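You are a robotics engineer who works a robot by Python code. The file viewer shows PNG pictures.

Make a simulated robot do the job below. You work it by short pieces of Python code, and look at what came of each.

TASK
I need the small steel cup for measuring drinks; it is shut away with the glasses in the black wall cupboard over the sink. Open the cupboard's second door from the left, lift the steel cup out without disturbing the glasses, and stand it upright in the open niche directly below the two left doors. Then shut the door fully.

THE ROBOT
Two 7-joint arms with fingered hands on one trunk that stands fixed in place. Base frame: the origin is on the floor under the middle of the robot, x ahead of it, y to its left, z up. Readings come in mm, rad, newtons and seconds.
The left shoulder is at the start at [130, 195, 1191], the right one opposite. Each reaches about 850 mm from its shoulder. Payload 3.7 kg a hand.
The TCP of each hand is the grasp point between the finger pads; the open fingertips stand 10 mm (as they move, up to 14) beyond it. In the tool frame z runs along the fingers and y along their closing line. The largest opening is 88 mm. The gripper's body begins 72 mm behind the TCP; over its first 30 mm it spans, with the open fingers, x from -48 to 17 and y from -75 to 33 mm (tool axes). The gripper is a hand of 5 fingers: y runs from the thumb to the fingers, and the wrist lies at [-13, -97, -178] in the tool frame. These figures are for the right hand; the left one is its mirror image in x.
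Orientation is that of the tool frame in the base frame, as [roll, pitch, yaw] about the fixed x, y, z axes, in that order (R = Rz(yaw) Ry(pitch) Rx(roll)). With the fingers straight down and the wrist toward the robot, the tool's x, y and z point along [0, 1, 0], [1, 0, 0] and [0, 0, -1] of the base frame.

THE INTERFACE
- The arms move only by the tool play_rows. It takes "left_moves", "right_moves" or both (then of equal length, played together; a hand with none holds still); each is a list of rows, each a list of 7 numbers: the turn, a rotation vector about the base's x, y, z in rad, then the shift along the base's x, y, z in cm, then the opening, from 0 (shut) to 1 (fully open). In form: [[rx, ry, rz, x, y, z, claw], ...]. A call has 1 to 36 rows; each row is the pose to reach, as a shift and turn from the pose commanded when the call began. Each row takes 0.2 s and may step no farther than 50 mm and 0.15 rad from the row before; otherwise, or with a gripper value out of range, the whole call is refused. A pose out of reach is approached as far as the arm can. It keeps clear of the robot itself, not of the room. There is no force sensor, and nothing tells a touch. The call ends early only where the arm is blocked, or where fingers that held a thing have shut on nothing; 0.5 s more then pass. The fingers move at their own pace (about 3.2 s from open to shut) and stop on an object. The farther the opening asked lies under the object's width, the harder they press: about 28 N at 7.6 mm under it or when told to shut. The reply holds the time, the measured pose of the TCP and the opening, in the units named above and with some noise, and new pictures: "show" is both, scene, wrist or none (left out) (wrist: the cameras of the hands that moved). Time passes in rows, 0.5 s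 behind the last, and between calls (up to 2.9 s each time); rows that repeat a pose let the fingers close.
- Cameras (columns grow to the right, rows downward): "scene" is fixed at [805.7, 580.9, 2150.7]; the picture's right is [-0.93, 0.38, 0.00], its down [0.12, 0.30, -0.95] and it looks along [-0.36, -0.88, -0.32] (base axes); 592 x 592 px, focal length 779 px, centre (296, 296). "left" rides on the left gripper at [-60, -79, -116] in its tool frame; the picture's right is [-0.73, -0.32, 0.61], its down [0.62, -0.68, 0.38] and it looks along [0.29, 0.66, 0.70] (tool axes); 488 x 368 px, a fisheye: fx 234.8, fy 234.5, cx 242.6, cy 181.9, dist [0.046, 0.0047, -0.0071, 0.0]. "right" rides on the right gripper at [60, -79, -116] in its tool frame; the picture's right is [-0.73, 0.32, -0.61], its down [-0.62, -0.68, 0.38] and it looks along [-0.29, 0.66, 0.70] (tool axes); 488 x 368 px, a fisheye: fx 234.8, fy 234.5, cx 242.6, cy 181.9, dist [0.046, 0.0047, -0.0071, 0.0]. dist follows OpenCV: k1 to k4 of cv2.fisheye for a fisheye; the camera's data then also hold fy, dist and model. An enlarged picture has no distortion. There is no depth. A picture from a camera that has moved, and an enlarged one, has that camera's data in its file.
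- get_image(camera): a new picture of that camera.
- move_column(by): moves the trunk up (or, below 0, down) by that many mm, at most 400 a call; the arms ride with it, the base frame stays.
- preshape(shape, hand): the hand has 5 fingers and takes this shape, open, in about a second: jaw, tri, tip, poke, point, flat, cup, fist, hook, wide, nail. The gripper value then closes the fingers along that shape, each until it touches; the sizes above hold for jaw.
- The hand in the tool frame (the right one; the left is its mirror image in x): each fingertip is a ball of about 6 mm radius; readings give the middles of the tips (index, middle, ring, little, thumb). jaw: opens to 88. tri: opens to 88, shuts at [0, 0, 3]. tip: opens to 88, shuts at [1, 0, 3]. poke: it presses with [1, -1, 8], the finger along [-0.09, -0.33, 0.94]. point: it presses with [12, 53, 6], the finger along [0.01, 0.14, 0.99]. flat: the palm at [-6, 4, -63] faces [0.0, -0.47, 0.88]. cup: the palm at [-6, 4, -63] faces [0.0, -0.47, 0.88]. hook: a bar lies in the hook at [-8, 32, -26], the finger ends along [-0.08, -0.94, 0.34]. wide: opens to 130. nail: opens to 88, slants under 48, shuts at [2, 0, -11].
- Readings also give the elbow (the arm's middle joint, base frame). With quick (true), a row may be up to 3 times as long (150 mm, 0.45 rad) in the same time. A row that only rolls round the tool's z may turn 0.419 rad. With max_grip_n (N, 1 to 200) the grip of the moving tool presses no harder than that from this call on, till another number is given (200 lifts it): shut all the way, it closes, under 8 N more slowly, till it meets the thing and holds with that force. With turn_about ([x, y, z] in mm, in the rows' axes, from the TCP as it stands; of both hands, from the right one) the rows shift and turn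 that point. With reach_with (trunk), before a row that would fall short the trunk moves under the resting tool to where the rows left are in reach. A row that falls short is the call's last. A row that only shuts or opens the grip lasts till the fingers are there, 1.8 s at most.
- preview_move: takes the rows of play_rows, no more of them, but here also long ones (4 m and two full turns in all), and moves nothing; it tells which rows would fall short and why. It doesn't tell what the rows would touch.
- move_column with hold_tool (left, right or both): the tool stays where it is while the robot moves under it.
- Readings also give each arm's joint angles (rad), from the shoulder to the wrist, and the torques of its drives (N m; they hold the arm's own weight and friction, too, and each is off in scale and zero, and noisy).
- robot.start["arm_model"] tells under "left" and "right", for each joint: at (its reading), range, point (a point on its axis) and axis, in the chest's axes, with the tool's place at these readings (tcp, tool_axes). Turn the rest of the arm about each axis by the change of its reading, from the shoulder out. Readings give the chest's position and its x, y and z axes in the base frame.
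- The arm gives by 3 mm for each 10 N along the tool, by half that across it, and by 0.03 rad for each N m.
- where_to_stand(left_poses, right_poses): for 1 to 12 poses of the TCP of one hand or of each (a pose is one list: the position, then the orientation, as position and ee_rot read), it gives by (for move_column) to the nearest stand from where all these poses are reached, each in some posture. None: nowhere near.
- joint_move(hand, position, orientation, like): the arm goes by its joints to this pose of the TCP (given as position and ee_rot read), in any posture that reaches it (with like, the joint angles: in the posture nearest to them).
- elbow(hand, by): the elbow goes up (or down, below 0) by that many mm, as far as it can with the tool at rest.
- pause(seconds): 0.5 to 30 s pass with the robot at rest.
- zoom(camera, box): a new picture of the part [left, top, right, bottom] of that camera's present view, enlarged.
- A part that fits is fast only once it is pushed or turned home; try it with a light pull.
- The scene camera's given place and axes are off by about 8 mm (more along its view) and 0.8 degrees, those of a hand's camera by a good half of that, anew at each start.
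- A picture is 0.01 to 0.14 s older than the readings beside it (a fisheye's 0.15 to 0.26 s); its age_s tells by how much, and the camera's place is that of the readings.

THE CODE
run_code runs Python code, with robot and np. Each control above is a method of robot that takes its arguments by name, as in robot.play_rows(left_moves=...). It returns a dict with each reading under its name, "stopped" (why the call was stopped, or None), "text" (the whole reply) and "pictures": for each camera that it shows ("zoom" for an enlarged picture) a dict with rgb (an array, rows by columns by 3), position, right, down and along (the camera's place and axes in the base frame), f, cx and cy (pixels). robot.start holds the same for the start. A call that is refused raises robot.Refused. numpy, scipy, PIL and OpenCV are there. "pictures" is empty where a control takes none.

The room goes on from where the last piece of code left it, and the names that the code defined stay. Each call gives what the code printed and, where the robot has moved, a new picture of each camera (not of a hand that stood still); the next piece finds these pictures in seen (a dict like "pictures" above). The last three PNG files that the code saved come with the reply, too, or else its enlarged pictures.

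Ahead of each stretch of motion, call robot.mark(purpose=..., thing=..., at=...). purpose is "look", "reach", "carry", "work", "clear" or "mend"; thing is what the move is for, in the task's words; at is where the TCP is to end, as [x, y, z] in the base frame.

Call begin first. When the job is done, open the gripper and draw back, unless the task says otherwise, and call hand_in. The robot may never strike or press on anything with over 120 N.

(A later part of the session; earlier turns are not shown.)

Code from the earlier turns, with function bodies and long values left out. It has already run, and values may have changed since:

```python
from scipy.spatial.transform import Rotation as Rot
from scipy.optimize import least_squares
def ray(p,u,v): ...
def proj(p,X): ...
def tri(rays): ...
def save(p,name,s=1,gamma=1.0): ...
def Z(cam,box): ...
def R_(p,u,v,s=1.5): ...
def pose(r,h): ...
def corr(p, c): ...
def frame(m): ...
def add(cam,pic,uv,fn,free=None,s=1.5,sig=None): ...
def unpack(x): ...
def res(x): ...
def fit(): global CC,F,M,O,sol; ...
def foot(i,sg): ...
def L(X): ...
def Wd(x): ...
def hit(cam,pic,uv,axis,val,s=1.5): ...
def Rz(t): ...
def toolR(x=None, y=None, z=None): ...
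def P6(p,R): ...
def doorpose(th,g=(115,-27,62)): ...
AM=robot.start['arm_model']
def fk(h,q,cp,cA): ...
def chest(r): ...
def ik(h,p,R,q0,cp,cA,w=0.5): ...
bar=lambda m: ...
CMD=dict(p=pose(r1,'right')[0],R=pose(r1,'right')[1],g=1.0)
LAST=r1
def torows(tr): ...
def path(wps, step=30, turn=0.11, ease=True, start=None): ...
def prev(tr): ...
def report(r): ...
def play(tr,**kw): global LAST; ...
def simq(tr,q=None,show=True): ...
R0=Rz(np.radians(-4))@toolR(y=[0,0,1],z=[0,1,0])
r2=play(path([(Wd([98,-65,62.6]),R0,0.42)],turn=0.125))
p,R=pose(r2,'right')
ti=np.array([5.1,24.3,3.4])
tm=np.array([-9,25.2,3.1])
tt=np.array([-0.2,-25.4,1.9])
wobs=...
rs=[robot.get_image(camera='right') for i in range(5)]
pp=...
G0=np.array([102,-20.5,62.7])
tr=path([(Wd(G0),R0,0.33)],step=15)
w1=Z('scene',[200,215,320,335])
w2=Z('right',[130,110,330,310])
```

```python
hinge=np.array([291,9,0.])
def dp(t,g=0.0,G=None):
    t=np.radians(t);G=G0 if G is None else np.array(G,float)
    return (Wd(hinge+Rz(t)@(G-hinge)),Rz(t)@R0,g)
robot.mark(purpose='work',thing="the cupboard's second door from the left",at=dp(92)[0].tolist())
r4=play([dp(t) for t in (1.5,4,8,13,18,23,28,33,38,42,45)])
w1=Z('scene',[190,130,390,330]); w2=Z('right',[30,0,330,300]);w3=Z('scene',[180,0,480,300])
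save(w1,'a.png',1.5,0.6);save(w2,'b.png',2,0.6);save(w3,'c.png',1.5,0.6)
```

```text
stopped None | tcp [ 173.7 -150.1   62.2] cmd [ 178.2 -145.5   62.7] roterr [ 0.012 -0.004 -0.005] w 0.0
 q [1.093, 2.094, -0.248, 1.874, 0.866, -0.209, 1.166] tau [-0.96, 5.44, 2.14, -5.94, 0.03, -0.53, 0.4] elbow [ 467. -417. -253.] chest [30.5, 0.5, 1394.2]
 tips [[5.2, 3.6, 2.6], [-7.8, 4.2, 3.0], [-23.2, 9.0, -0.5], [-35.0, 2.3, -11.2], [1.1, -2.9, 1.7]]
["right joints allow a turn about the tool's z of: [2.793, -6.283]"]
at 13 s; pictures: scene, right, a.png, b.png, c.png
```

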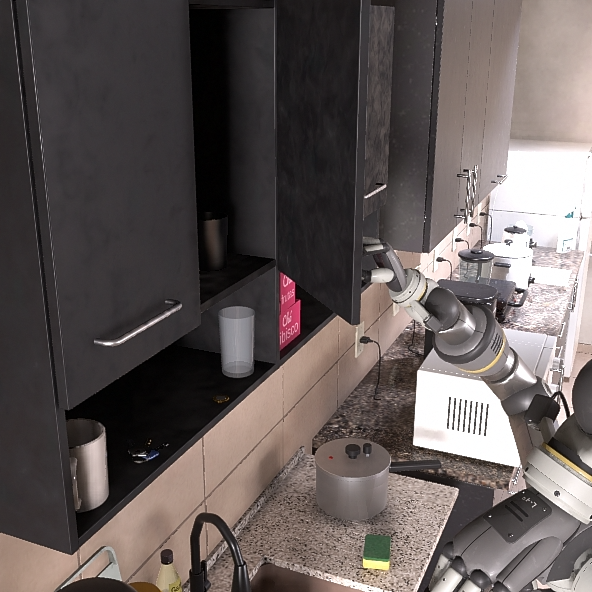

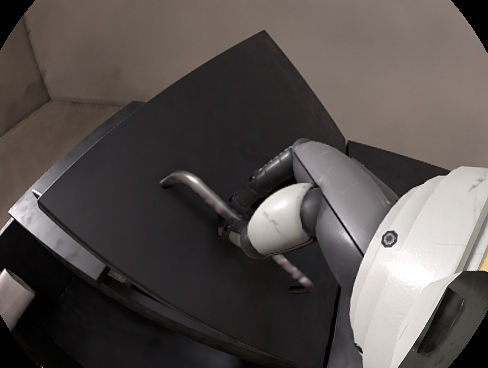

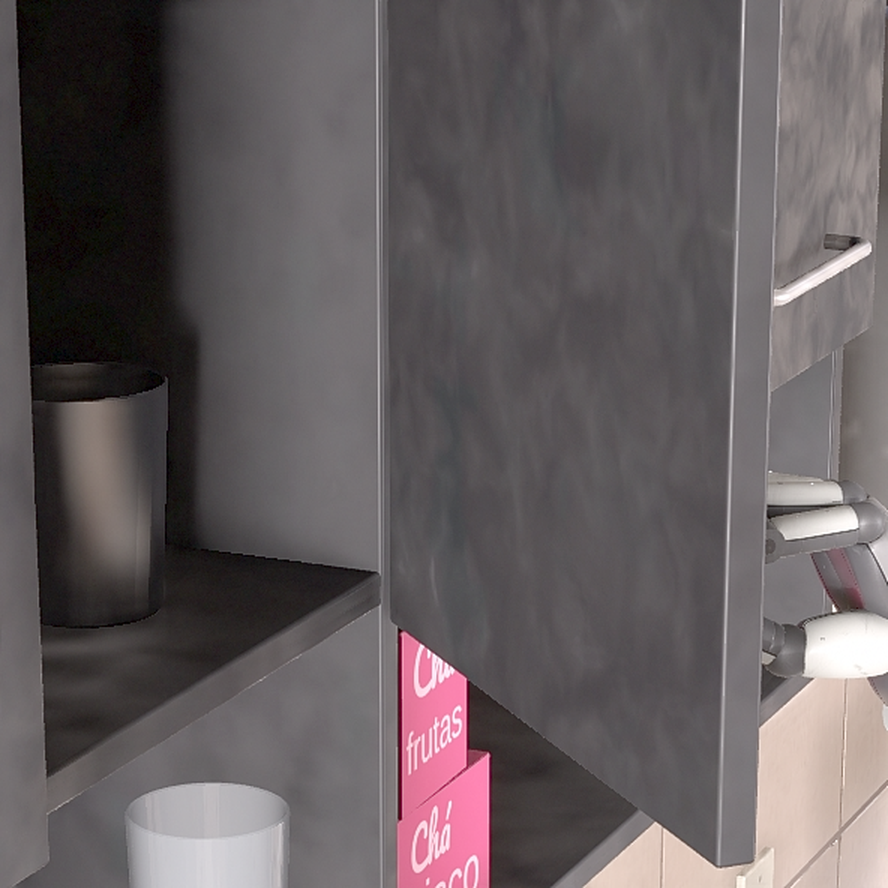

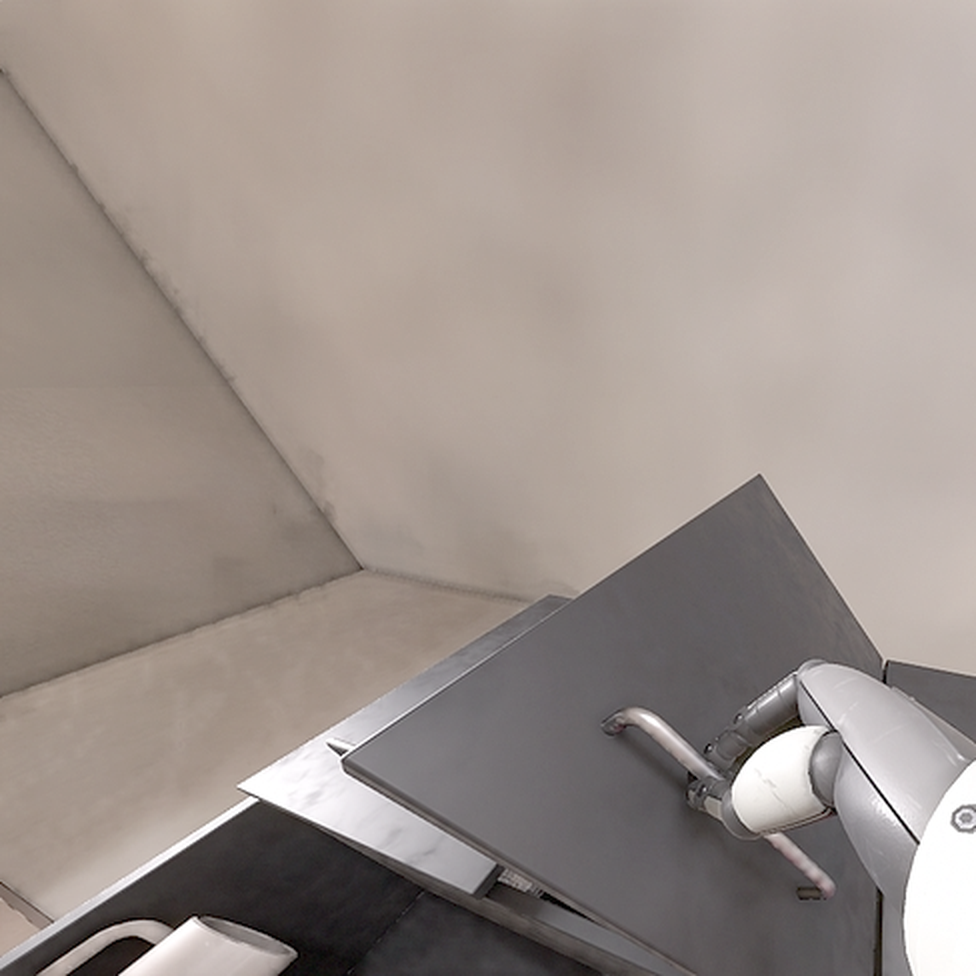

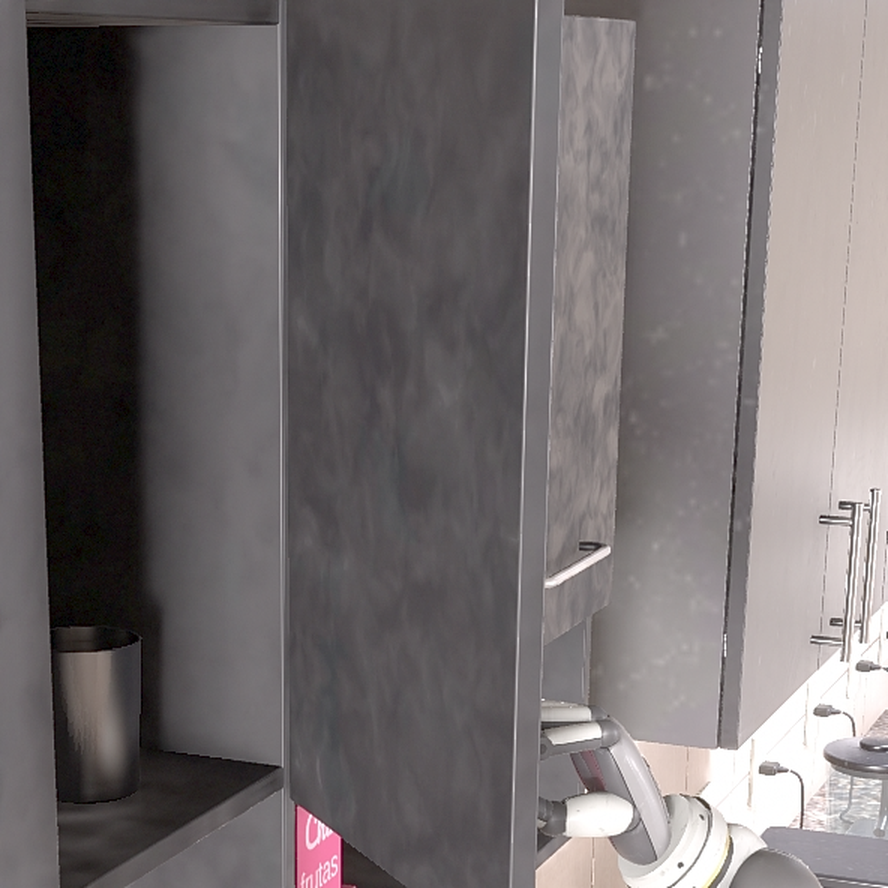

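```python
wd45=w1
for uv in [(753,862),(718,866),(392,622),(381,603)]: print(hit('s',w1,uv,2,0))
print('shelf front top',hit('s',w1,(377,573),1,18),hit('s',w1,(48,775),1,18),hit('s',w1,(48,812),1,18))
print('cup base front',hit('s',w1,(95,627),2,15),'right',hit('s',w1,(161,603),2,15))
c1=Z('scene',[165,190,265,290]);save(c1,'a.png',1.5,0.45)
c2=Z('right',[70,230,170,330]);save(c2,'b.png',2,0.5)
```

```text
[  89.95  -210.746    0.   ]
[  81.831 -201.507    0.   ]
[282.557   8.862   0.   ]
[304.446  23.943   0.   ]
shelf front top [288.14   18.     17.794] [28.075 18.    16.826] [27.153 18.     3.902]
cup base front [185.81   89.286  15.   ] right [224.118  81.416  15.   ]
at 13 s; pictures: a.png, b.png
```

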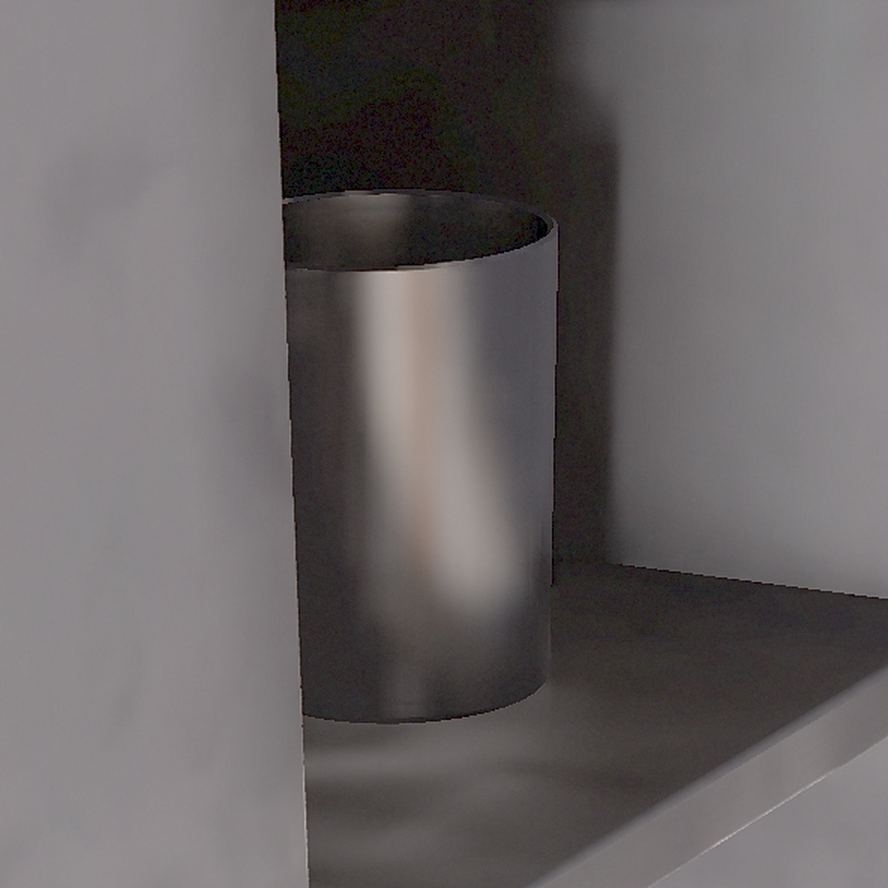

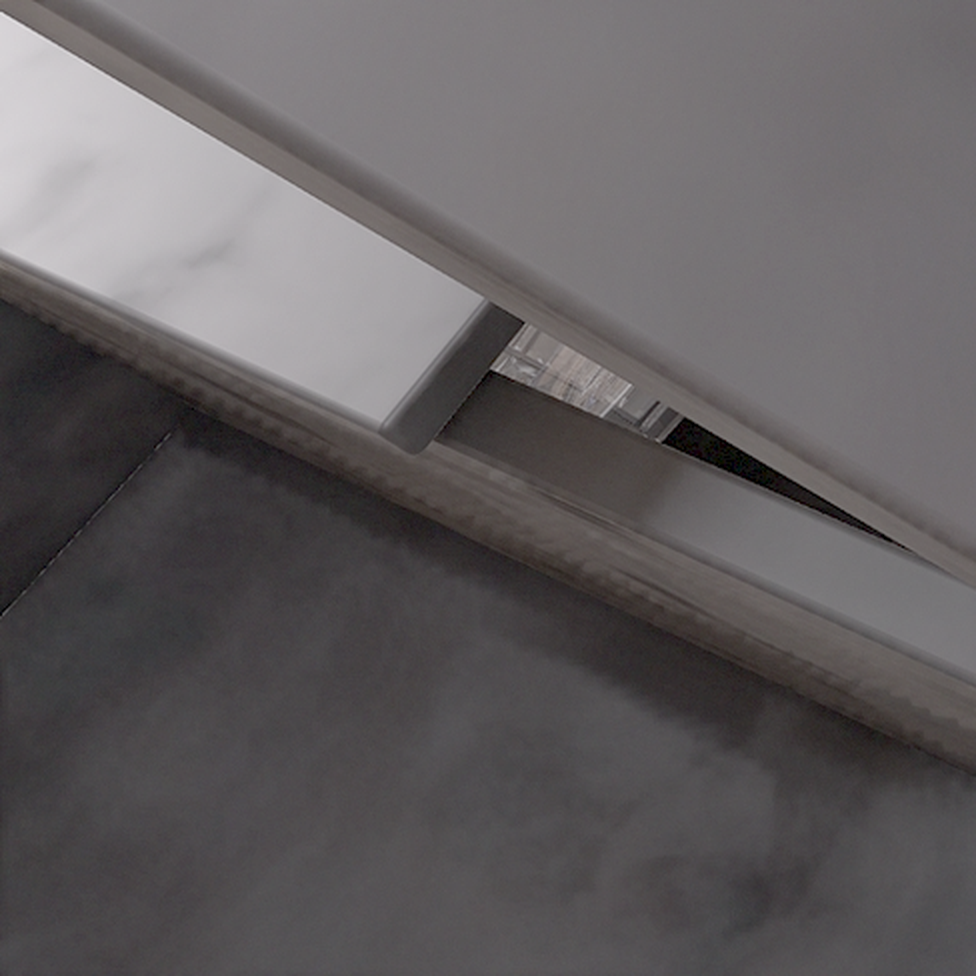

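```python
hinge=np.array([296,0,0.])
tr=[dp(t) for t in (47,51,56,61,66,71,76,81,85,88,89)]
prev(tr)
r5=play(tr)
w1=Z('scene',[260,100,560,400]);save(w1,'a.png',1.5,0.6)
save(r5['pictures'].get('right') or robot.get_image(camera='right')['pictures']['right'],'b.png',2,0.6)
```

```text
every row is in reach
right fingertips at the last pose, as now bent (base frame): [[192.0, -529.0, 1812.0], [199.0, -538.0, 1812.0], [207.0, -552.0, 1817.0], [206.0, -569.0, 1810.0], [193.0, -533.0, 1805.0]]
stopped None | tcp [ 314.3 -190.8   60.6] cmd [ 313.1 -194.3   62.7] roterr [ 0.007  0.002 -0.005] w 0.0
 q [0.948, 2.251, -0.534, 1.203, 0.735, 1.152, 2.018] tau [-4.01, 7.98, 4.37, 0.41, 0.31, 0.54, 0.47] elbow [ 464. -447. -216.] chest [31.1, -0.3, 1395.4]
 tips [[5.2, 3.6, 2.6], [-7.8, 4.2, 3.0], [-23.2, 9.0, -0.5], [-36.1, 2.8, -11.0], [1.1, -2.9, 1.7]]
["right joints allow a turn about the tool's z of: [0.873, -0.873]"]
at 15 s; pictures: scene, right, a.png, b.png
```

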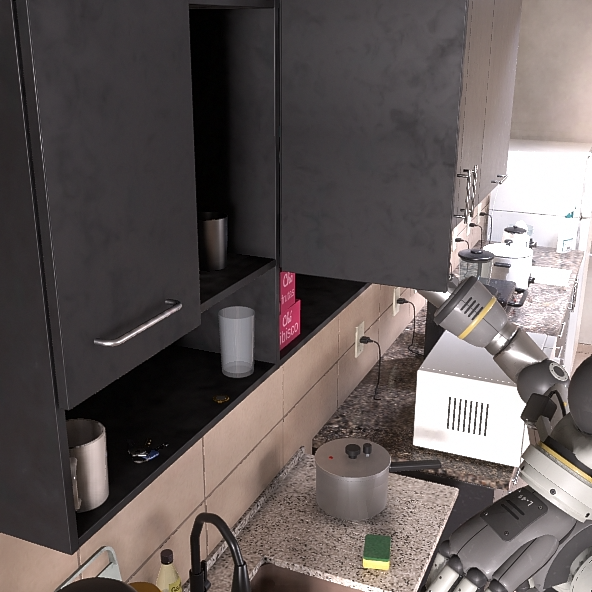

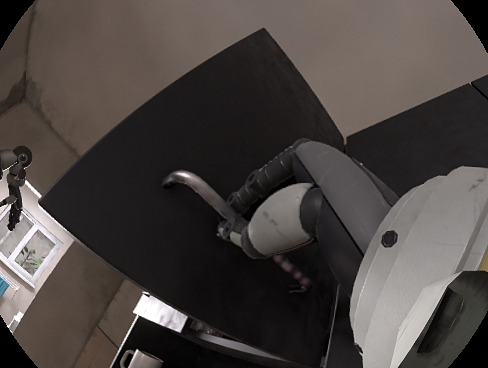

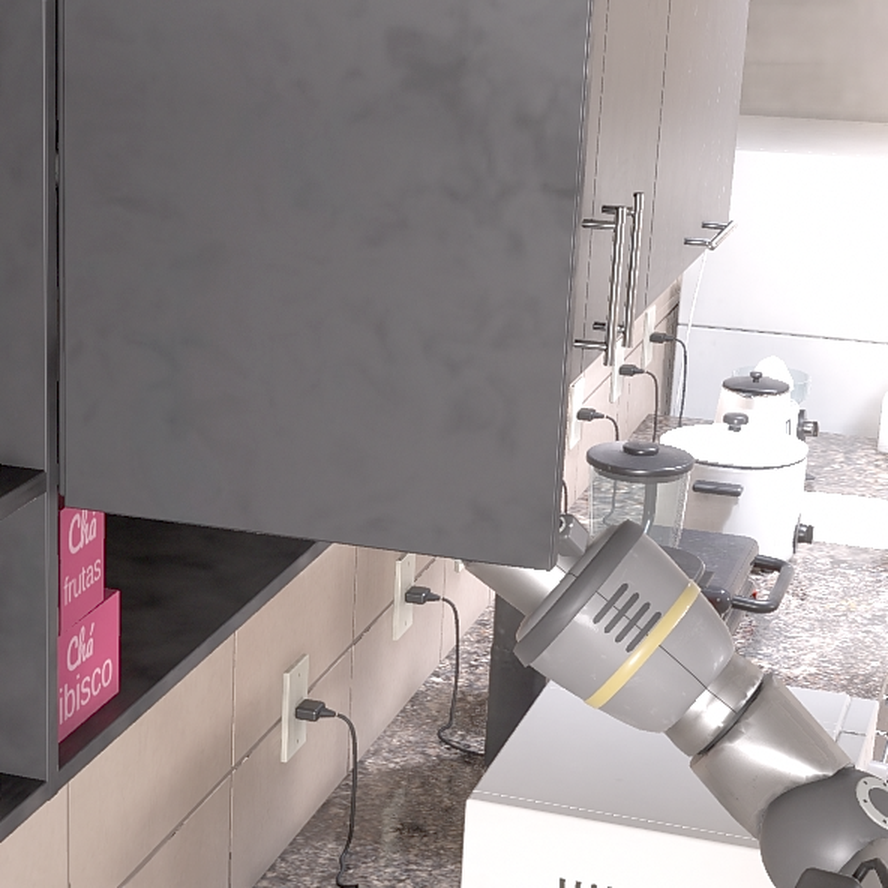

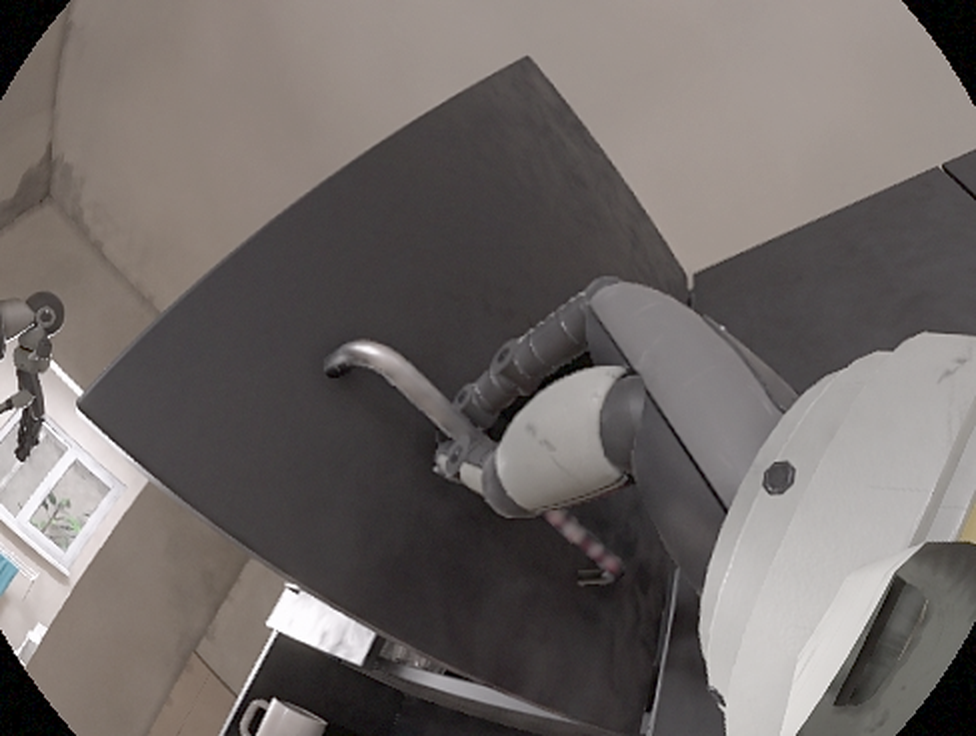

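```python
print('door inner corner',hit('s',w1,(550,569),2,0),hit('s',w1,(66,507),2,0))
def handsph(g):
    y=6+44*g;S=[]
    for x,xk,zz in [(5,8,2),(-9,-8,3),(-23,-24,0),(-36,-39,-13)]:
        S+=[(x,y,zz,7),(x,min(53,y+9),zz-14,8),((x+xk)/2,min(52,y*0.7+20),zz-32,9),(xk,y*0.3+27,-50,9),(xk,27,-68,10),(xk,5,-82,12),(xk*0.8,-20,-97,14)]
    S+=[(0,-y,2,7),(0,-min(50,y+9),-14,8),(0,-(y*0.5+20),-35,9),(3,-(y*0.2+26),-55,14),(3,-28,-78,12)]
    S+=[(-13,-47,-112,38),(-13,-64,-134,36),(-13,-97,-178,45),(60,-82,-122,26)]
    return np.array(S,float)
def boxd(P,lo,hi):
    d=np.maximum(np.array(lo)-P,P-np.array(hi));return np.linalg.norm(np.maximum(d,0),axis=1)+np.minimum(d.max(1),0)
def cyld(P,c,r,z0,z1):
    d=np.stack([np.hypot(P[:,0]-c[0],P[:,1]-c[1])-r,np.maximum(z0-P[:,2],P[:,2]-z1)],1);return np.linalg.norm(np.maximum(d,0),axis=1)+np.minimum(d.max(1),0)
EXTRA={}
def clear(p,R,g,q=None,door=89,held=None):
    S=handsph(g)
    if held is not None: S=np.r_[S,held]
    P=L(p+S[:,:3]@R.T);rad=S[:,3]
    if q is not None:
        J=L(fk('right',q,*chest(LAST))[2])
        A=np.array([J[5]+(J[4]-J[5])*t for t in (0.25,0.45,0.65,0.85,1.0)]+[J[3]]);P=np.r_[P,A];rad=np.r_[rad,[45,58,55,42,40,55]]
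    Pd=(P-hinge)@Rz(np.radians(door))+hinge
    D=dict(door=boxd(Pd,[2,0,0],[296,16,451]),handle=boxd(Pd,[50,-31,58],[209,0,67]),door1=boxd(P,[-300,0,0],[-2,18,451]),door3=boxd(P,[300,0,0],[900,280,451]),
      h3=boxd(P,[355,-31,58],[805,0,67]),h1=boxd(P,[-245,-31,58],[-85,0,67]),shelf=boxd(P,[-300,18,0],[900,280,17.5]),floor=boxd(P,[-300,18,-202],[900,280,-187]),wall=boxd(P,[288,18,-202],[306,280,451]),
      nglass=cyld(P,(236,71),33,-187,-70),mug=cyld(P,(-210,69),42,-187,-90))
    for k,v in EXTRA.items(): D[k]=cyld(P,*v)
    return sorted([(round(float((v-rad).min())),k,int((v-rad).argmin())) for k,v in D.items()])
def check(tr,door=89,held=None,q=None):
    qs=simq(tr,q=q,show=False)
    for i,((p,R,g),q) in enumerate(zip(tr,qs)): print(i,L(p).round(),round(g,2),q.round(2),clear(p,R,g,q,door,held)[:3])
    return qs[-1]
def side(yaw,pitch=0,roll=0):
    # x up, z into the cupboard, turned left by yaw; roll 90 = fingers on top
    return Rz(np.radians(yaw))@toolR(x=[0,0,1],z=[0,np.cos(np.radians(pitch)),np.sin(np.radians(pitch))])@Rz(np.radians(-roll))
print(Rot.from_matrix(side(85,0,90)@CMD['R'].T).magnitude())
st0=(CMD['p'],CMD['R'],0.4)
tr=path([(Wd([352,-196,58]),side(84,0,90),0.4),(Wd([358,-200,-30]),side(72,0,80),0.4),(Wd([305,-200,-78]),side(58,0,62),0.45),(Wd([215,-175,-60]),side(38,0,36),0.65),(Wd([188,-125,20]),side(26,0,12),0.85),(Wd([186,-65,72]),side(20),1.0)],step=35,turn=0.125,start=st0)
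check(tr);prev(tr)
```

```text
door inner corner [ 284.346 -291.546   -0.   ] [279.027  -0.644   0.   ]
0.004666394885120079
0 [ 329. -195.   62.] 0.4 [ 0.95  2.26 -0.54  1.16  0.73  1.19  2.05] [(12, 'handle', 0), (27, 'door', 0), (121, 'h3', 26)]
1 [ 352. -196.   58.] 0.4 [ 0.95  2.25 -0.56  1.09  0.72  1.25  2.09] [(23, 'handle', 0), (50, 'door', 0), (123, 'h3', 26)]
2 [ 356. -198.   34.] 0.4 [ 1.09  2.32 -0.7   1.25  0.71  1.14  2.04] [(23, 'handle', 0), (54, 'door', 0), (125, 'h3', 21)]
3 [ 358. -200.   -8.] 0.4 [ 1.23  2.41 -0.87  1.45  0.72  1.04  1.97] [(46, 'handle', 0), (56, 'door', 0), (134, 'h3', 22)]
4 [ 357. -200.  -37.] 0.4 [ 1.31  2.49 -0.96  1.6   0.74  0.93  1.92] [(57, 'door', 0), (69, 'handle', 1), (147, 'h3', 22)]
5 [ 345. -200.  -57.] 0.41 [ 1.36  2.56 -1.01  1.76  0.78  0.77  1.88] [(54, 'door', 0), (81, 'handle', 1), (160, 'h3', 22)]
6 [ 325. -200.  -72.] 0.43 [ 1.49  2.57 -0.99  1.92  0.67  0.51  1.96] [(50, 'door', 0), (90, 'handle', 2), (172, 'door3', 22)]
7 [ 305. -200.  -78.] 0.45 [ 1.57  2.57 -0.96  2.05  0.53  0.26  2.11] [(45, 'door', 1), (91, 'handle', 2), (177, 'door3', 22)]
8 [ 285. -198.  -77.] 0.48 [ 1.58  2.56 -0.91  2.17  0.56  0.03  2.14] [(38, 'door', 1), (90, 'handle', 2), (177, 'door3', 14)]
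9 [ 263. -194.  -74.] 0.52 [ 1.56  2.52 -0.84  2.26  0.57 -0.23  2.19] [(31, 'door', 2), (89, 'handle', 2), (173, 'door3', 14)]
10 [ 242. -188.  -70.] 0.57 [ 1.51  2.47 -0.74  2.33  0.58 -0.48  2.27] [(27, 'door', 2), (86, 'handle', 2), (169, 'door3', 15)]
11 [ 224. -181.  -65.] 0.62 [ 1.4   2.42 -0.62  2.36  0.61 -0.71  2.36] [(25, 'door', 2), (85, 'handle', 2), (164, 'door3', 15)]
12 [ 212. -173.  -58.] 0.66 [ 1.26  2.39 -0.49  2.36  0.66 -0.89  2.44] [(24, 'door', 3), (84, 'handle', 2), (159, 'door3', 15)]
13 [ 203. -163.  -42.] 0.71 [ 1.11  2.37 -0.35  2.31  0.73 -1.03  2.53] [(18, 'door', 3), (75, 'handle', 3), (150, 'door3', 15)]
14 [ 195. -150.  -19.] 0.76 [ 0.93  2.39 -0.19  2.21  0.83 -1.13  2.6 ] [(17, 'door', 10), (62, 'handle', 3), (138, 'door3', 15)]
15 [ 190. -135.    6.] 0.82 [ 0.77  2.43 -0.08  2.08  0.93 -1.18  2.65] [(14, 'door', 23), (50, 'handle', 3), (123, 'shelf', 7)]
16 [ 187. -118.   28.] 0.87 [ 0.64  2.46  0.    1.95  1.02 -1.22  2.69] [(11, 'door', 23), (42, 'handle', 2), (107, 'shelf', 7)]
17 [186. -95.  49.] 0.93 [ 0.52  2.49  0.06  1.79  1.08 -1.23  2.7 ] [(4, 'door', 38), (40, 'handle', 2), (88, 'shelf', 14)]
18 [186. -75.  65.] 0.98 [ 0.42  2.51  0.1   1.66  1.12 -1.23  2.7 ] [(-1, 'door', 38), (40, 'handle', 9), (72, 'shelf', 14)]
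19 [186. -65.  72.] 1.0 [ 0.37  2.52  0.12  1.59  1.15 -1.23  2.7 ] [(-2, 'door', 39), (41, 'handle', 23), (66, 'shelf', 14)]
every row is in reach
right fingertips at the last pose, as now bent (base frame): [[375.0, -541.0, 1822.0], [375.0, -541.0, 1810.0], [370.0, -545.0, 1794.0], [363.0, -534.0, 1781.0], [376.0, -534.0, 1818.0]]
at 15 s; pictures: scene
```

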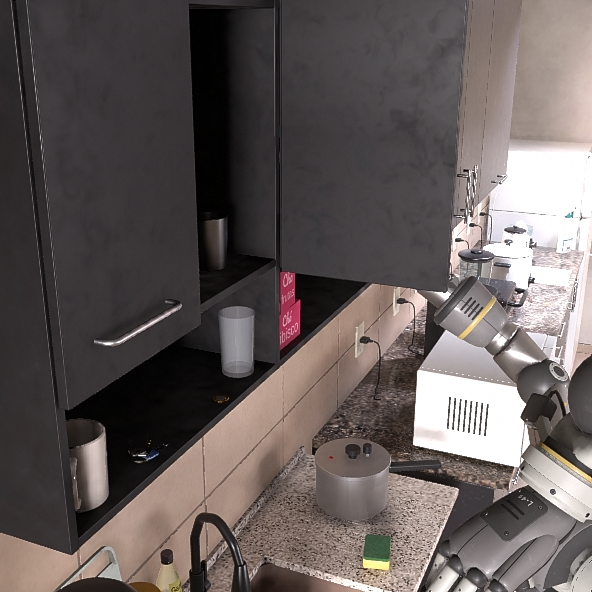

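```python
SH=17.3
def circ(c,r,z,n=720):
    t=np.linspace(0,2*np.pi,n);return Wd(np.stack([c[0]+r*np.cos(t),c[1]+r*np.sin(t),0*t+z],1))
cupobs=[('s',c1,1.5,'top',[(290,199),(400,189),(500,199),(558,228),(490,259),(380,271),(290,269)]),('s',c1,1.5,'bot',[(305,715),(390,723),(470,715),(530,697),(550,675)])]
def cupres(x,cupobs,z0):
    r=[]
    for cam,pic,s,w,pts in cupobs:
        q=corr(pic,CC[cam])
        if w=='side':
            for uv in pts:
                o,d=ray(q,uv[0]/s,uv[1]/s);o=L(o);d=d@F;t=(x[:2]-o[:2])@d[:2]/(d[:2]@d[:2]);P=o+t*d
                r.append(np.linalg.norm(P[:2]-x[:2])-(x[2]+(x[3]-x[2])*(P[2]-z0)/x[4]))
        else:
            C=circ(x[:2],x[3],z0+x[4],3000) if w=='top' else circ(x[:2],x[2],z0,3000)
            for uv in pts:
                o,d=ray(q,uv[0]/s,uv[1]/s);r.append(np.linalg.norm(np.cross(C-o,d),axis=1).min())
    return np.array(r)
cs=least_squares(cupres,[203,100,27,30,85],args=(cupobs,SH),diff_step=1e-3);print(cs.x,cs.fun)
cup=cs.x
cp,cA=chest(LAST)
def family(p,R,q0):
    out=[]
    rg=np.array(AM['right']['range'])
    q=np.array(q0,float)
    for j3 in np.arange(-0.2,2.0,0.3):
        def f(q):
            pp,RR,_=fk('right',q,cp,cA);return np.r_[pp-p,300*Rot.from_matrix(RR@R.T).as_rotvec(),30*(q[2]-j3)]
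        s=least_squares(f,np.clip(q,rg[:,0]+1e-3,rg[:,1]-1e-3),bounds=(rg[:,0],rg[:,1]));q=s.x
        print('  ',q.round(2),np.linalg.norm(s.fun[:6]).round(1),L(fk('right',q,cp,cA)[2][3]).round(),clear(p,R,1,q)[:3])
for yaw in (0,10,20):
    print(yaw);family(Wd([cup[0],cup[1],75]),side(yaw),[0.37,2.5,0.1,1.2,1.15,-1.2,2.7])
```

```text
[203.44  102.669  29.862  33.526  88.719] [0.185 0.262 0.08  0.016 0.262 0.061 0.274 0.218 0.123 0.046 0.13  0.056]
0
   [-0.32  2.57  0.2   0.76  1.09 -1.16  2.65] 3.5 [ 213. -323.  -94.] [(6, 'shelf', 26), (24, 'wall', 1), (36, 'door3', 1)]
   [-0.34  2.57  0.23  0.73  1.09 -1.16  2.64] 1.2 [ 210. -321.  -96.] [(6, 'shelf', 26), (24, 'wall', 1), (36, 'door3', 1)]
   [-0.37  2.52  0.4   0.72  0.95 -1.21  2.6 ] 0.0 [ 215. -311. -105.] [(6, 'shelf', 26), (24, 'wall', 1), (36, 'door3', 1)]
   [-0.43  2.44  0.7   0.72  0.71 -1.29  2.53] 0.0 [ 221. -296. -121.] [(6, 'shelf', 26), (24, 'wall', 1), (36, 'door3', 1)]
   [-0.52  2.38  1.    0.72  0.49 -1.34  2.45] 0.0 [ 222. -281. -137.] [(6, 'shelf', 26), (24, 'wall', 1), (36, 'door3', 1)]
   [-0.62  2.35  1.3   0.72  0.29 -1.38  2.36] 0.0 [ 217. -268. -152.] [(6, 'shelf', 26), (24, 'wall', 1), (36, 'door3', 1)]
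   [-0.74  2.34  1.6   0.72  0.09 -1.39  2.28] 0.0 [ 208. -257. -165.] [(6, 'shelf', 26), (24, 'wall', 1), (36, 'door3', 1)]
   [-0.85  2.35  1.9   0.72 -0.12 -1.39  2.19] 0.0 [ 196. -248. -177.] [(6, 'shelf', 26), (24, 'wall', 1), (36, 'door3', 1)]
10
   [-0.2   2.57  0.06  0.87  1.24 -0.97  2.64] 1.6 [ 239. -344.  -84.] [(6, 'shelf', 26), (17, 'wall', 23), (19, 'door', 41)]
   [-0.21  2.55  0.1   0.86  1.21 -0.99  2.62] 0.0 [ 239. -341.  -86.] [(6, 'shelf', 26), (17, 'wall', 23), (19, 'door', 41)]
   [-0.25  2.44  0.4   0.86  0.97 -1.1   2.55] 0.0 [ 254. -321. -106.] [(6, 'shelf', 26), (17, 'wall', 23), (18, 'door', 41)]
   [-0.32  2.35  0.7   0.86  0.76 -1.19  2.47] 0.0 [ 260. -302. -126.] [(6, 'shelf', 26), (17, 'wall', 23), (20, 'door', 39)]
   [-0.43  2.28  1.    0.86  0.58 -1.25  2.39] 0.0 [ 259. -285. -145.] [(6, 'shelf', 26), (17, 'wall', 23), (23, 'door', 39)]
   [-0.56  2.25  1.3   0.86  0.4  -1.3   2.3 ] 0.0 [ 252. -270. -161.] [(6, 'shelf', 26), (17, 'wall', 23), (29, 'door3', 23)]
   [-0.69  2.24  1.6   0.86  0.23 -1.33  2.21] 0.0 [ 242. -257. -176.] [(6, 'shelf', 26), (17, 'wall', 23), (29, 'door3', 23)]
   [-0.83  2.25  1.9   0.86  0.06 -1.34  2.12] 0.0 [ 227. -246. -189.] [(6, 'shelf', 26), (17, 'wall', 23), (29, 'door3', 23)]
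20
   [-0.11  2.57 -0.06  0.92  1.4  -0.76  2.55] 0.7 [ 258. -359.  -79.] [(-4, 'door', 41), (6, 'shelf', 26), (11, 'wall', 23)]
   [-0.12  2.49  0.1   0.92  1.27 -0.84  2.52] 0.0 [ 269. -348.  -90.] [(-5, 'door', 40), (6, 'shelf', 26), (11, 'wall', 23)]
   [-0.16  2.37  0.4   0.92  1.05 -0.97  2.45] 0.0 [ 284. -326. -113.] [(-11, 'door', 39), (6, 'shelf', 26), (11, 'wall', 23)]
   [-0.24  2.27  0.7   0.92  0.86 -1.07  2.37] 0.0 [ 288. -306. -135.] [(-9, 'door', 39), (6, 'shelf', 26), (11, 'wall', 23)]
   [-0.36  2.21  1.    0.92  0.69 -1.14  2.29] 0.0 [ 285. -288. -153.] [(-2, 'door', 39), (6, 'shelf', 26), (11, 'wall', 23)]
   [-0.5   2.17  1.3   0.92  0.54 -1.2   2.2 ] 0.0 [ 278. -272. -170.] [(6, 'door', 39), (6, 'shelf', 26), (11, 'wall', 23)]
   [-0.65  2.16  1.6   0.92  0.4  -1.24  2.12] 0.0 [ 266. -259. -184.] [(6, 'shelf', 26), (11, 'wall', 23), (13, 'door', 38)]
   [-0.8   2.18  1.9   0.92  0.25 -1.26  2.03] 0.0 [ 251. -247. -196.] [(6, 'shelf', 26), (11, 'wall', 23), (19, 'door', 38)]
at 15 s; pictures: none, as the robot has not moved
```

```python
tr=path([(Wd([352,-196,58]),side(84,0,90),0.4),(Wd([358,-200,-30]),side(72,0,80),0.4),(Wd([303,-200,-80]),side(56,0,62),0.45),(Wd([198,-178,-62]),side(35,0,36),0.65),(Wd([163,-125,20]),side(21,0,12),0.85),(Wd([170,-70,76]),side(13),1.0)],step=35,turn=0.125,start=st0)
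q=check(tr)
tr2=path([(Wd([200,5,80]),side(6),1),(Wd([203,103,80]),side(5),1)],start=tr[-1]);check(tr2,q=q)
prev(tr+tr2)
family(tr[-1][0],tr[-1][1],q)
```

```text
0 [ 329. -195.   62.] 0.4 [ 0.95  2.26 -0.54  1.16  0.73  1.19  2.05] [(12, 'handle', 0), (27, 'door', 0), (121, 'h3', 26)]
1 [ 352. -196.   58.] 0.4 [ 0.95  2.25 -0.56  1.09  0.72  1.25  2.09] [(23, 'handle', 0), (50, 'door', 0), (123, 'h3', 26)]
2 [ 356. -198.   32.] 0.4 [ 1.09  2.33 -0.71  1.26  0.72  1.14  2.04] [(23, 'handle', 0), (54, 'door', 0), (125, 'h3', 21)]
3 [ 358. -200.  -11.] 0.4 [ 1.24  2.42 -0.88  1.46  0.72  1.03  1.96] [(48, 'handle', 0), (56, 'door', 0), (135, 'h3', 22)]
4 [ 357. -200.  -38.] 0.4 [ 1.31  2.5  -0.97  1.61  0.74  0.92  1.91] [(57, 'door', 0), (70, 'handle', 1), (148, 'h3', 22)]
5 [ 344. -200.  -59.] 0.41 [ 1.37  2.57 -1.01  1.78  0.78  0.74  1.87] [(54, 'door', 0), (82, 'handle', 1), (162, 'h3', 22)]
6 [ 324. -200.  -74.] 0.43 [ 1.52  2.57 -0.99  1.94  0.65  0.47  1.96] [(52, 'door', 0), (91, 'handle', 2), (174, 'door3', 22)]
7 [ 303. -200.  -80.] 0.45 [ 1.59  2.57 -0.95  2.08  0.49  0.21  2.12] [(46, 'door', 1), (93, 'handle', 2), (179, 'door3', 14)]
8 [ 282. -199.  -79.] 0.48 [ 1.6   2.55 -0.9   2.2   0.52 -0.04  2.15] [(39, 'door', 1), (92, 'handle', 2), (178, 'door3', 14)]
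9 [ 256. -195.  -76.] 0.52 [ 1.57  2.51 -0.83  2.3   0.53 -0.31  2.22] [(33, 'door', 2), (91, 'handle', 2), (176, 'door3', 14)]
10 [ 231. -190.  -72.] 0.57 [ 1.49  2.44 -0.71  2.38  0.54 -0.59  2.3 ] [(30, 'door', 2), (90, 'handle', 2), (174, 'door3', 15)]
11 [ 210. -183.  -67.] 0.61 [ 1.35  2.38 -0.57  2.41  0.58 -0.84  2.39] [(32, 'door', 3), (92, 'handle', 3), (172, 'door3', 15)]
12 [ 195. -176.  -60.] 0.66 [ 1.19  2.35 -0.41  2.4   0.64 -1.04  2.48] [(36, 'door', 3), (93, 'handle', 3), (170, 'door3', 15)]
13 [ 182. -166.  -44.] 0.71 [ 1.    2.34 -0.24  2.34  0.7  -1.19  2.58] [(38, 'door', 3), (89, 'handle', 3), (159, 'shelf', 7)]
14 [ 171. -152.  -21.] 0.76 [ 0.8   2.38 -0.08  2.24  0.8  -1.29  2.67] [(41, 'door', 10), (81, 'handle', 2), (143, 'shelf', 7)]
15 [ 164. -136.    4.] 0.81 [ 0.64  2.43  0.04  2.09  0.9  -1.34  2.73] [(37, 'door', 23), (74, 'handle', 2), (128, 'shelf', 7)]
16 [ 163. -119.   27.] 0.87 [ 0.51  2.48  0.11  1.94  0.99 -1.37  2.76] [(33, 'door', 38), (67, 'handle', 2), (112, 'shelf', 7)]
17 [165. -97.  50.] 0.93 [ 0.4   2.51  0.15  1.78  1.04 -1.39  2.77] [(23, 'door', 39), (63, 'handle', 9), (95, 'shelf', 14)]
18 [168. -79.  68.] 0.98 [ 0.31  2.54  0.19  1.64  1.09 -1.39  2.76] [(18, 'door', 39), (60, 'handle', 16), (83, 'shelf', 14)]
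19 [170. -70.  76.] 1.0 [ 0.27  2.55  0.2   1.56  1.11 -1.39  2.76] [(16, 'door', 39), (57, 'handle', 23), (78, 'shelf', 14)]
0 [175. -61.  77.] 1.0 [ 0.25  2.55  0.19  1.53  1.1  -1.38  2.75] [(12, 'door', 39), (53, 'handle', 23), (70, 'shelf', 14)]
1 [186. -41.  78.] 1.0 [ 0.21  2.54  0.17  1.47  1.08 -1.36  2.74] [(5, 'door', 39), (44, 'handle', 23), (56, 'shelf', 14)]
2 [197. -14.  80.] 1.0 [ 0.14  2.54  0.16  1.37  1.06 -1.33  2.73] [(-1, 'door', 40), (39, 'shelf', 21), (41, 'wall', 7)]
3 [200.  13.  80.] 1.0 [ 0.05  2.54  0.16  1.25  1.05 -1.3   2.73] [(-4, 'door', 41), (22, 'shelf', 21), (27, 'wall', 8)]
4 [202.  42.  80.] 1.0 [-0.04  2.53  0.18  1.13  1.05 -1.24  2.7 ] [(-2, 'door', 41), (18, 'shelf', 22), (22, 'wall', 16)]
5 [203.  70.  80.] 1.0 [-0.15  2.53  0.2   0.98  1.07 -1.18  2.67] [(13, 'door', 41), (14, 'shelf', 24), (20, 'wall', 23)]
6 [203.  93.  80.] 1.0 [-0.24  2.54  0.22  0.84  1.09 -1.12  2.63] [(12, 'shelf', 26), (20, 'wall', 23), (27, 'door', 41)]
7 [203. 103.  80.] 1.0 [-0.3   2.54  0.24  0.76  1.11 -1.09  2.6 ] [(12, 'shelf', 26), (20, 'wall', 23), (32, 'door3', 23)]
every row is in reach
right fingertips at the last pose, as now bent (base frame): [[480.0, -672.0, 1830.0], [480.0, -672.0, 1818.0], [475.0, -674.0, 1802.0], [470.0, -662.0, 1789.0], [483.0, -665.0, 1826.0]]
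   [ 0.28  2.57  0.17  1.57  1.12 -1.37  2.77] 1.6 [ 332. -441.  -72.] [(17, 'door', 39), (57, 'handle', 23), (78, 'shelf', 14)]
   [ 0.27  2.57  0.18  1.56  1.12 -1.37  2.76] 0.3 [ 331. -440.  -72.] [(18, 'door', 39), (57, 'handle', 23), (78, 'shelf', 14)]
   [ 0.21  2.4   0.4   1.56  0.96 -1.53  2.67] 0.0 [ 343. -398.  -97.] [(2, 'door', 39), (57, 'handle', 23), (78, 'shelf', 14)]
   [ 0.07  2.25  0.7   1.56  0.77 -1.68  2.54] 0.0 [ 342. -352. -127.] [(-2, 'door', 39), (55, 'handle', 39), (78, 'shelf', 14)]
   [-0.11  2.15  1.    1.56  0.61 -1.78  2.43] 0.0 [ 332. -318. -150.] [(6, 'door', 39), (57, 'handle', 23), (78, 'shelf', 14)]
   [-0.31  2.11  1.3   1.56  0.46 -1.84  2.31] 0.0 [ 317. -292. -169.] [(17, 'door', 39), (57, 'handle', 23), (78, 'shelf', 14)]
   [-0.52  2.09  1.6   1.56  0.32 -1.89  2.2 ] 0.0 [ 299. -271. -185.] [(29, 'door', 39), (57, 'handle', 23), (78, 'shelf', 14)]
   [-0.73  2.11  1.9   1.56  0.17 -1.92  2.08] 0.0 [ 276. -253. -200.] [(38, 'door', 23), (57, 'handle', 23), (78, 'shelf', 14)]
at 15 s; pictures: scene
```

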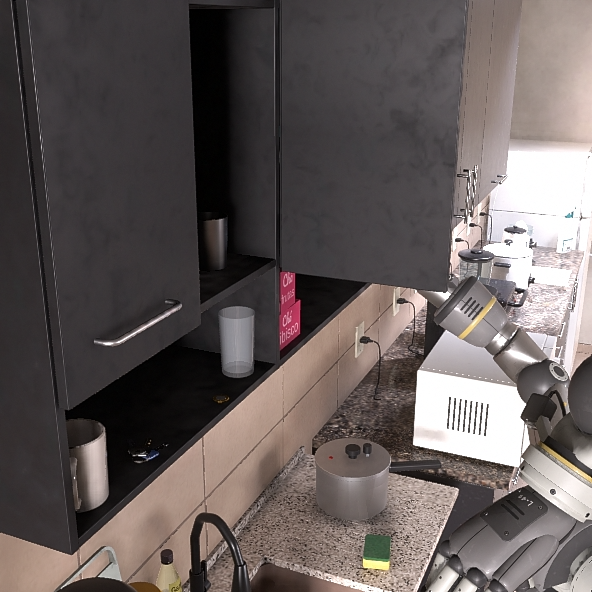

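```python
tr=path([(Wd([352,-196,58]),side(84,0,90),0.4),(Wd([358,-200,-30]),side(72,0,80),0.4),(Wd([303,-200,-80]),side(56,0,62),0.45),(Wd([198,-178,-62]),side(35,0,36),0.65),(Wd([160,-125,20]),side(19,0,14),0.85),(Wd([160,-70,78]),side(8,0,2),1.0)],step=35,turn=0.125,start=st0)
q=check(tr[-8:],q=[1.19,2.35,-0.41,2.4,0.64,-1.04,2.48])
tr2=path([(Wd([198,20,80]),side(-1),1),(Wd([203,103,80]),side(1),1)],start=tr[-1]);check(tr2,q=q)
prev(tr+tr2)
family(tr[-1][0],tr[-1][1],q);print()
family(Wd([198,20,80]),side(-1),q)
```

```text
0 [ 195. -176.  -60.] 0.66 [ 1.19  2.35 -0.41  2.4   0.63 -1.04  2.48] [(36, 'door', 3), (93, 'handle', 3), (170, 'door3', 15)]
1 [ 181. -166.  -45.] 0.71 [ 0.99  2.35 -0.24  2.35  0.69 -1.2   2.58] [(40, 'door', 3), (90, 'handle', 3), (160, 'shelf', 7)]
2 [ 169. -152.  -22.] 0.76 [ 0.78  2.39 -0.08  2.24  0.78 -1.3   2.68] [(43, 'door', 23), (83, 'handle', 2), (144, 'shelf', 7)]
3 [ 162. -136.    4.] 0.81 [ 0.61  2.45  0.04  2.1   0.88 -1.36  2.73] [(39, 'door', 23), (76, 'handle', 2), (129, 'shelf', 7)]
4 [ 160. -119.   28.] 0.87 [ 0.48  2.5   0.11  1.94  0.96 -1.4   2.76] [(39, 'door', 38), (71, 'handle', 2), (114, 'shelf', 7)]
5 [160. -97.  51.] 0.93 [ 0.36  2.55  0.16  1.77  1.02 -1.44  2.79] [(30, 'door', 39), (68, 'handle', 9), (98, 'shelf', 14)]
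6 [160. -79.  69.] 0.98 [ 0.25  2.57  0.21  1.62  1.05 -1.47  2.78] [(30, 'door', 39), (67, 'handle', 23), (87, 'shelf', 14)]
7 [160. -70.  78.] 1.0 [ 0.19  2.57  0.25  1.54  1.05 -1.49  2.76] [(32, 'door', 39), (68, 'handle', 23), (83, 'shelf', 14)]
0 [165. -62.  78.] 1.0 [ 0.18  2.56  0.24  1.51  1.04 -1.48  2.76] [(28, 'door', 40), (64, 'handle', 23), (77, 'shelf', 14)]
1 [175. -45.  79.] 1.0 [ 0.15  2.56  0.23  1.45  1.03 -1.47  2.76] [(19, 'door', 40), (56, 'handle', 23), (64, 'shelf', 14)]
2 [186. -22.  79.] 1.0 [ 0.09  2.55  0.22  1.36  1.01 -1.44  2.75] [(11, 'door', 41), (48, 'shelf', 14), (51, 'handle', 23)]
3 [194.   1.  80.] 1.0 [ 0.02  2.55  0.21  1.26  1.   -1.42  2.75] [(6, 'door', 41), (33, 'shelf', 21), (38, 'wall', 7)]
4 [199.  25.  80.] 1.0 [-0.07  2.56  0.21  1.14  1.   -1.39  2.74] [(12, 'door', 41), (20, 'shelf', 21), (29, 'wall', 8)]
5 [201.  50.  80.] 1.0 [-0.14  2.55  0.23  1.03  1.01 -1.32  2.71] [(18, 'shelf', 22), (19, 'door', 23), (26, 'wall', 8)]
6 [202.  75.  80.] 1.0 [-0.23  2.55  0.25  0.9   1.03 -1.25  2.67] [(14, 'shelf', 24), (24, 'wall', 23), (30, 'door', 23)]
7 [203.  94.  80.] 1.0 [-0.31  2.55  0.27  0.77  1.05 -1.19  2.62] [(12, 'shelf', 26), (23, 'wall', 23), (35, 'door3', 23)]
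8 [203. 103.  80.] 1.0 [-0.36  2.56  0.29  0.69  1.07 -1.16  2.6 ] [(12, 'shelf', 26), (23, 'wall', 23), (35, 'door3', 23)]
every row is in reach
right fingertips at the last pose, as now bent (base frame): [[480.0, -672.0, 1830.0], [480.0, -672.0, 1818.0], [474.0, -674.0, 1802.0], [471.0, -662.0, 1789.0], [483.0, -666.0, 1826.0]]
   [ 0.2   2.57  0.24  1.54  1.05 -1.48  2.77] 1.9 [ 316. -427.  -69.] [(31, 'door', 39), (68, 'handle', 23), (83, 'shelf', 14)]
   [ 0.2   2.57  0.25  1.54  1.05 -1.49  2.76] 0.7 [ 315. -426.  -68.] [(32, 'door', 39), (68, 'handle', 23), (83, 'shelf', 14)]
   [ 0.15  2.46  0.4   1.54  0.94 -1.59  2.7 ] 0.0 [ 323. -399.  -85.] [(16, 'door', 40), (68, 'handle', 23), (83, 'shelf', 14)]
   [ 0.02  2.3   0.7   1.54  0.73 -1.74  2.56] 0.0 [ 325. -352. -115.] [(8, 'door', 40), (67, 'handle', 39), (83, 'shelf', 14)]
   [-0.16  2.2   1.    1.54  0.55 -1.83  2.43] 0.0 [ 316. -317. -140.] [(22, 'door', 40), (68, 'handle', 23), (83, 'shelf', 14)]
   [-0.36  2.15  1.3   1.54  0.39 -1.89  2.31] 0.0 [ 301. -290. -161.] [(36, 'door', 39), (68, 'handle', 23), (83, 'shelf', 14)]
   [-0.56  2.14  1.6   1.54  0.23 -1.93  2.19] 0.0 [ 282. -268. -179.] [(48, 'door', 39), (68, 'handle', 23), (83, 'shelf', 14)]
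   [-0.77  2.16  1.9   1.54  0.06 -1.95  2.06] 0.0 [ 259. -250. -196.] [(50, 'door', 23), (68, 'handle', 23), (83, 'shelf', 14)]

   [-0.05  2.57  0.19  1.17  1.02 -1.39  2.75] 2.0 [ 267. -377.  -71.] [(11, 'door', 41), (22, 'shelf', 21), (31, 'wall', 8)]
   [-0.05  2.57  0.2   1.17  1.02 -1.39  2.75] 0.5 [ 266. -376.  -72.] [(12, 'door', 41), (22, 'shelf', 21), (31, 'wall', 8)]
   [-0.09  2.46  0.4   1.16  0.85 -1.49  2.68] 0.0 [ 277. -353.  -90.] [(9, 'door', 41), (22, 'shelf', 21), (31, 'wall', 8)]
   [-0.2   2.34  0.7   1.16  0.63 -1.59  2.56] 0.0 [ 282. -322. -116.] [(20, 'door', 41), (22, 'shelf', 21), (31, 'wall', 8)]
   [-0.33  2.26  1.    1.16  0.44 -1.66  2.45] 0.0 [ 279. -297. -140.] [(21, 'door', 22), (22, 'shelf', 21), (31, 'wall', 8)]
   [-0.49  2.21  1.3   1.16  0.26 -1.7   2.34] 0.0 [ 269. -276. -160.] [(21, 'door', 22), (22, 'shelf', 21), (31, 'wall', 8)]
   [-0.66  2.2   1.6   1.16  0.08 -1.72  2.23] 0.0 [ 255. -259. -178.] [(21, 'door', 22), (22, 'shelf', 21), (31, 'wall', 8)]
   [-0.83  2.22  1.9   1.16 -0.09 -1.72  2.12] 0.0 [ 236. -244. -195.] [(21, 'door', 22), (22, 'shelf', 21), (31, 'wall', 8)]
at 15 s; pictures: scene
```

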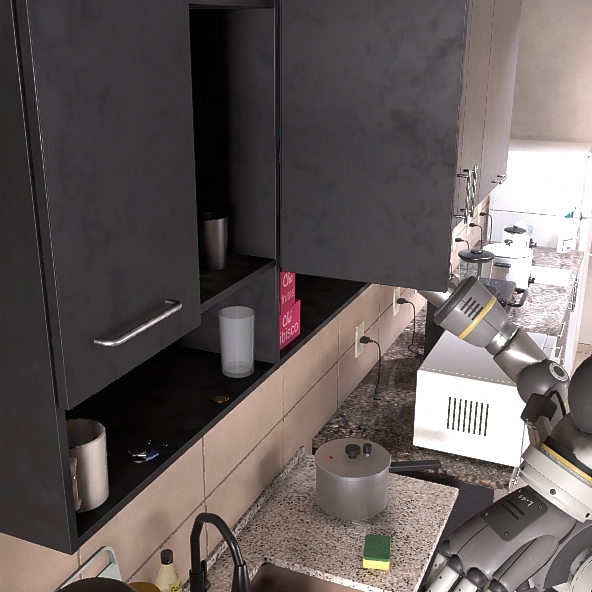

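```python
robot.mark(purpose='clear',thing="handle of the cupboard's second door from the left",at=Wd([352,-196,58]).tolist())
p0,Rr0=CMD['p'],CMD['R']
r6=play([(p0,Rr0,0.4),(p0+(Wd([352,-196,58])-p0)*0.2,Rr0,0.4),(p0+(Wd([352,-196,58])-p0)*0.6,Rr0,0.4),(Wd([352,-196,58]),side(84,0,90),0.4)])
w1=Z('scene',[260,100,560,400]);save(w1,'a.png',1.5,0.6)
```

```text
stopped None | tcp [ 351.6 -194.7   56.2] cmd [ 352. -196.   58.] roterr [ 0.     0.004 -0.   ] w 34.6
 q [0.958, 2.248, -0.564, 1.087, 0.712, 1.248, 2.087] tau [-4.26, 8.58, 4.42, -0.45, 0.36, -0.09, 0.15] elbow [ 466. -444. -218.] chest [31.0, 0.2, 1395.4]
 tips [[5.3, 24.0, 4.0], [-8.5, 22.5, 2.6], [-23.1, 24.1, 0.4], [-36.0, 24.9, -9.6], [0.1, -24.2, 1.3]]
["right joints allow a turn about the tool's z of: [0.873, -0.698]"]
at 18 s; pictures: scene, right, a.png
```

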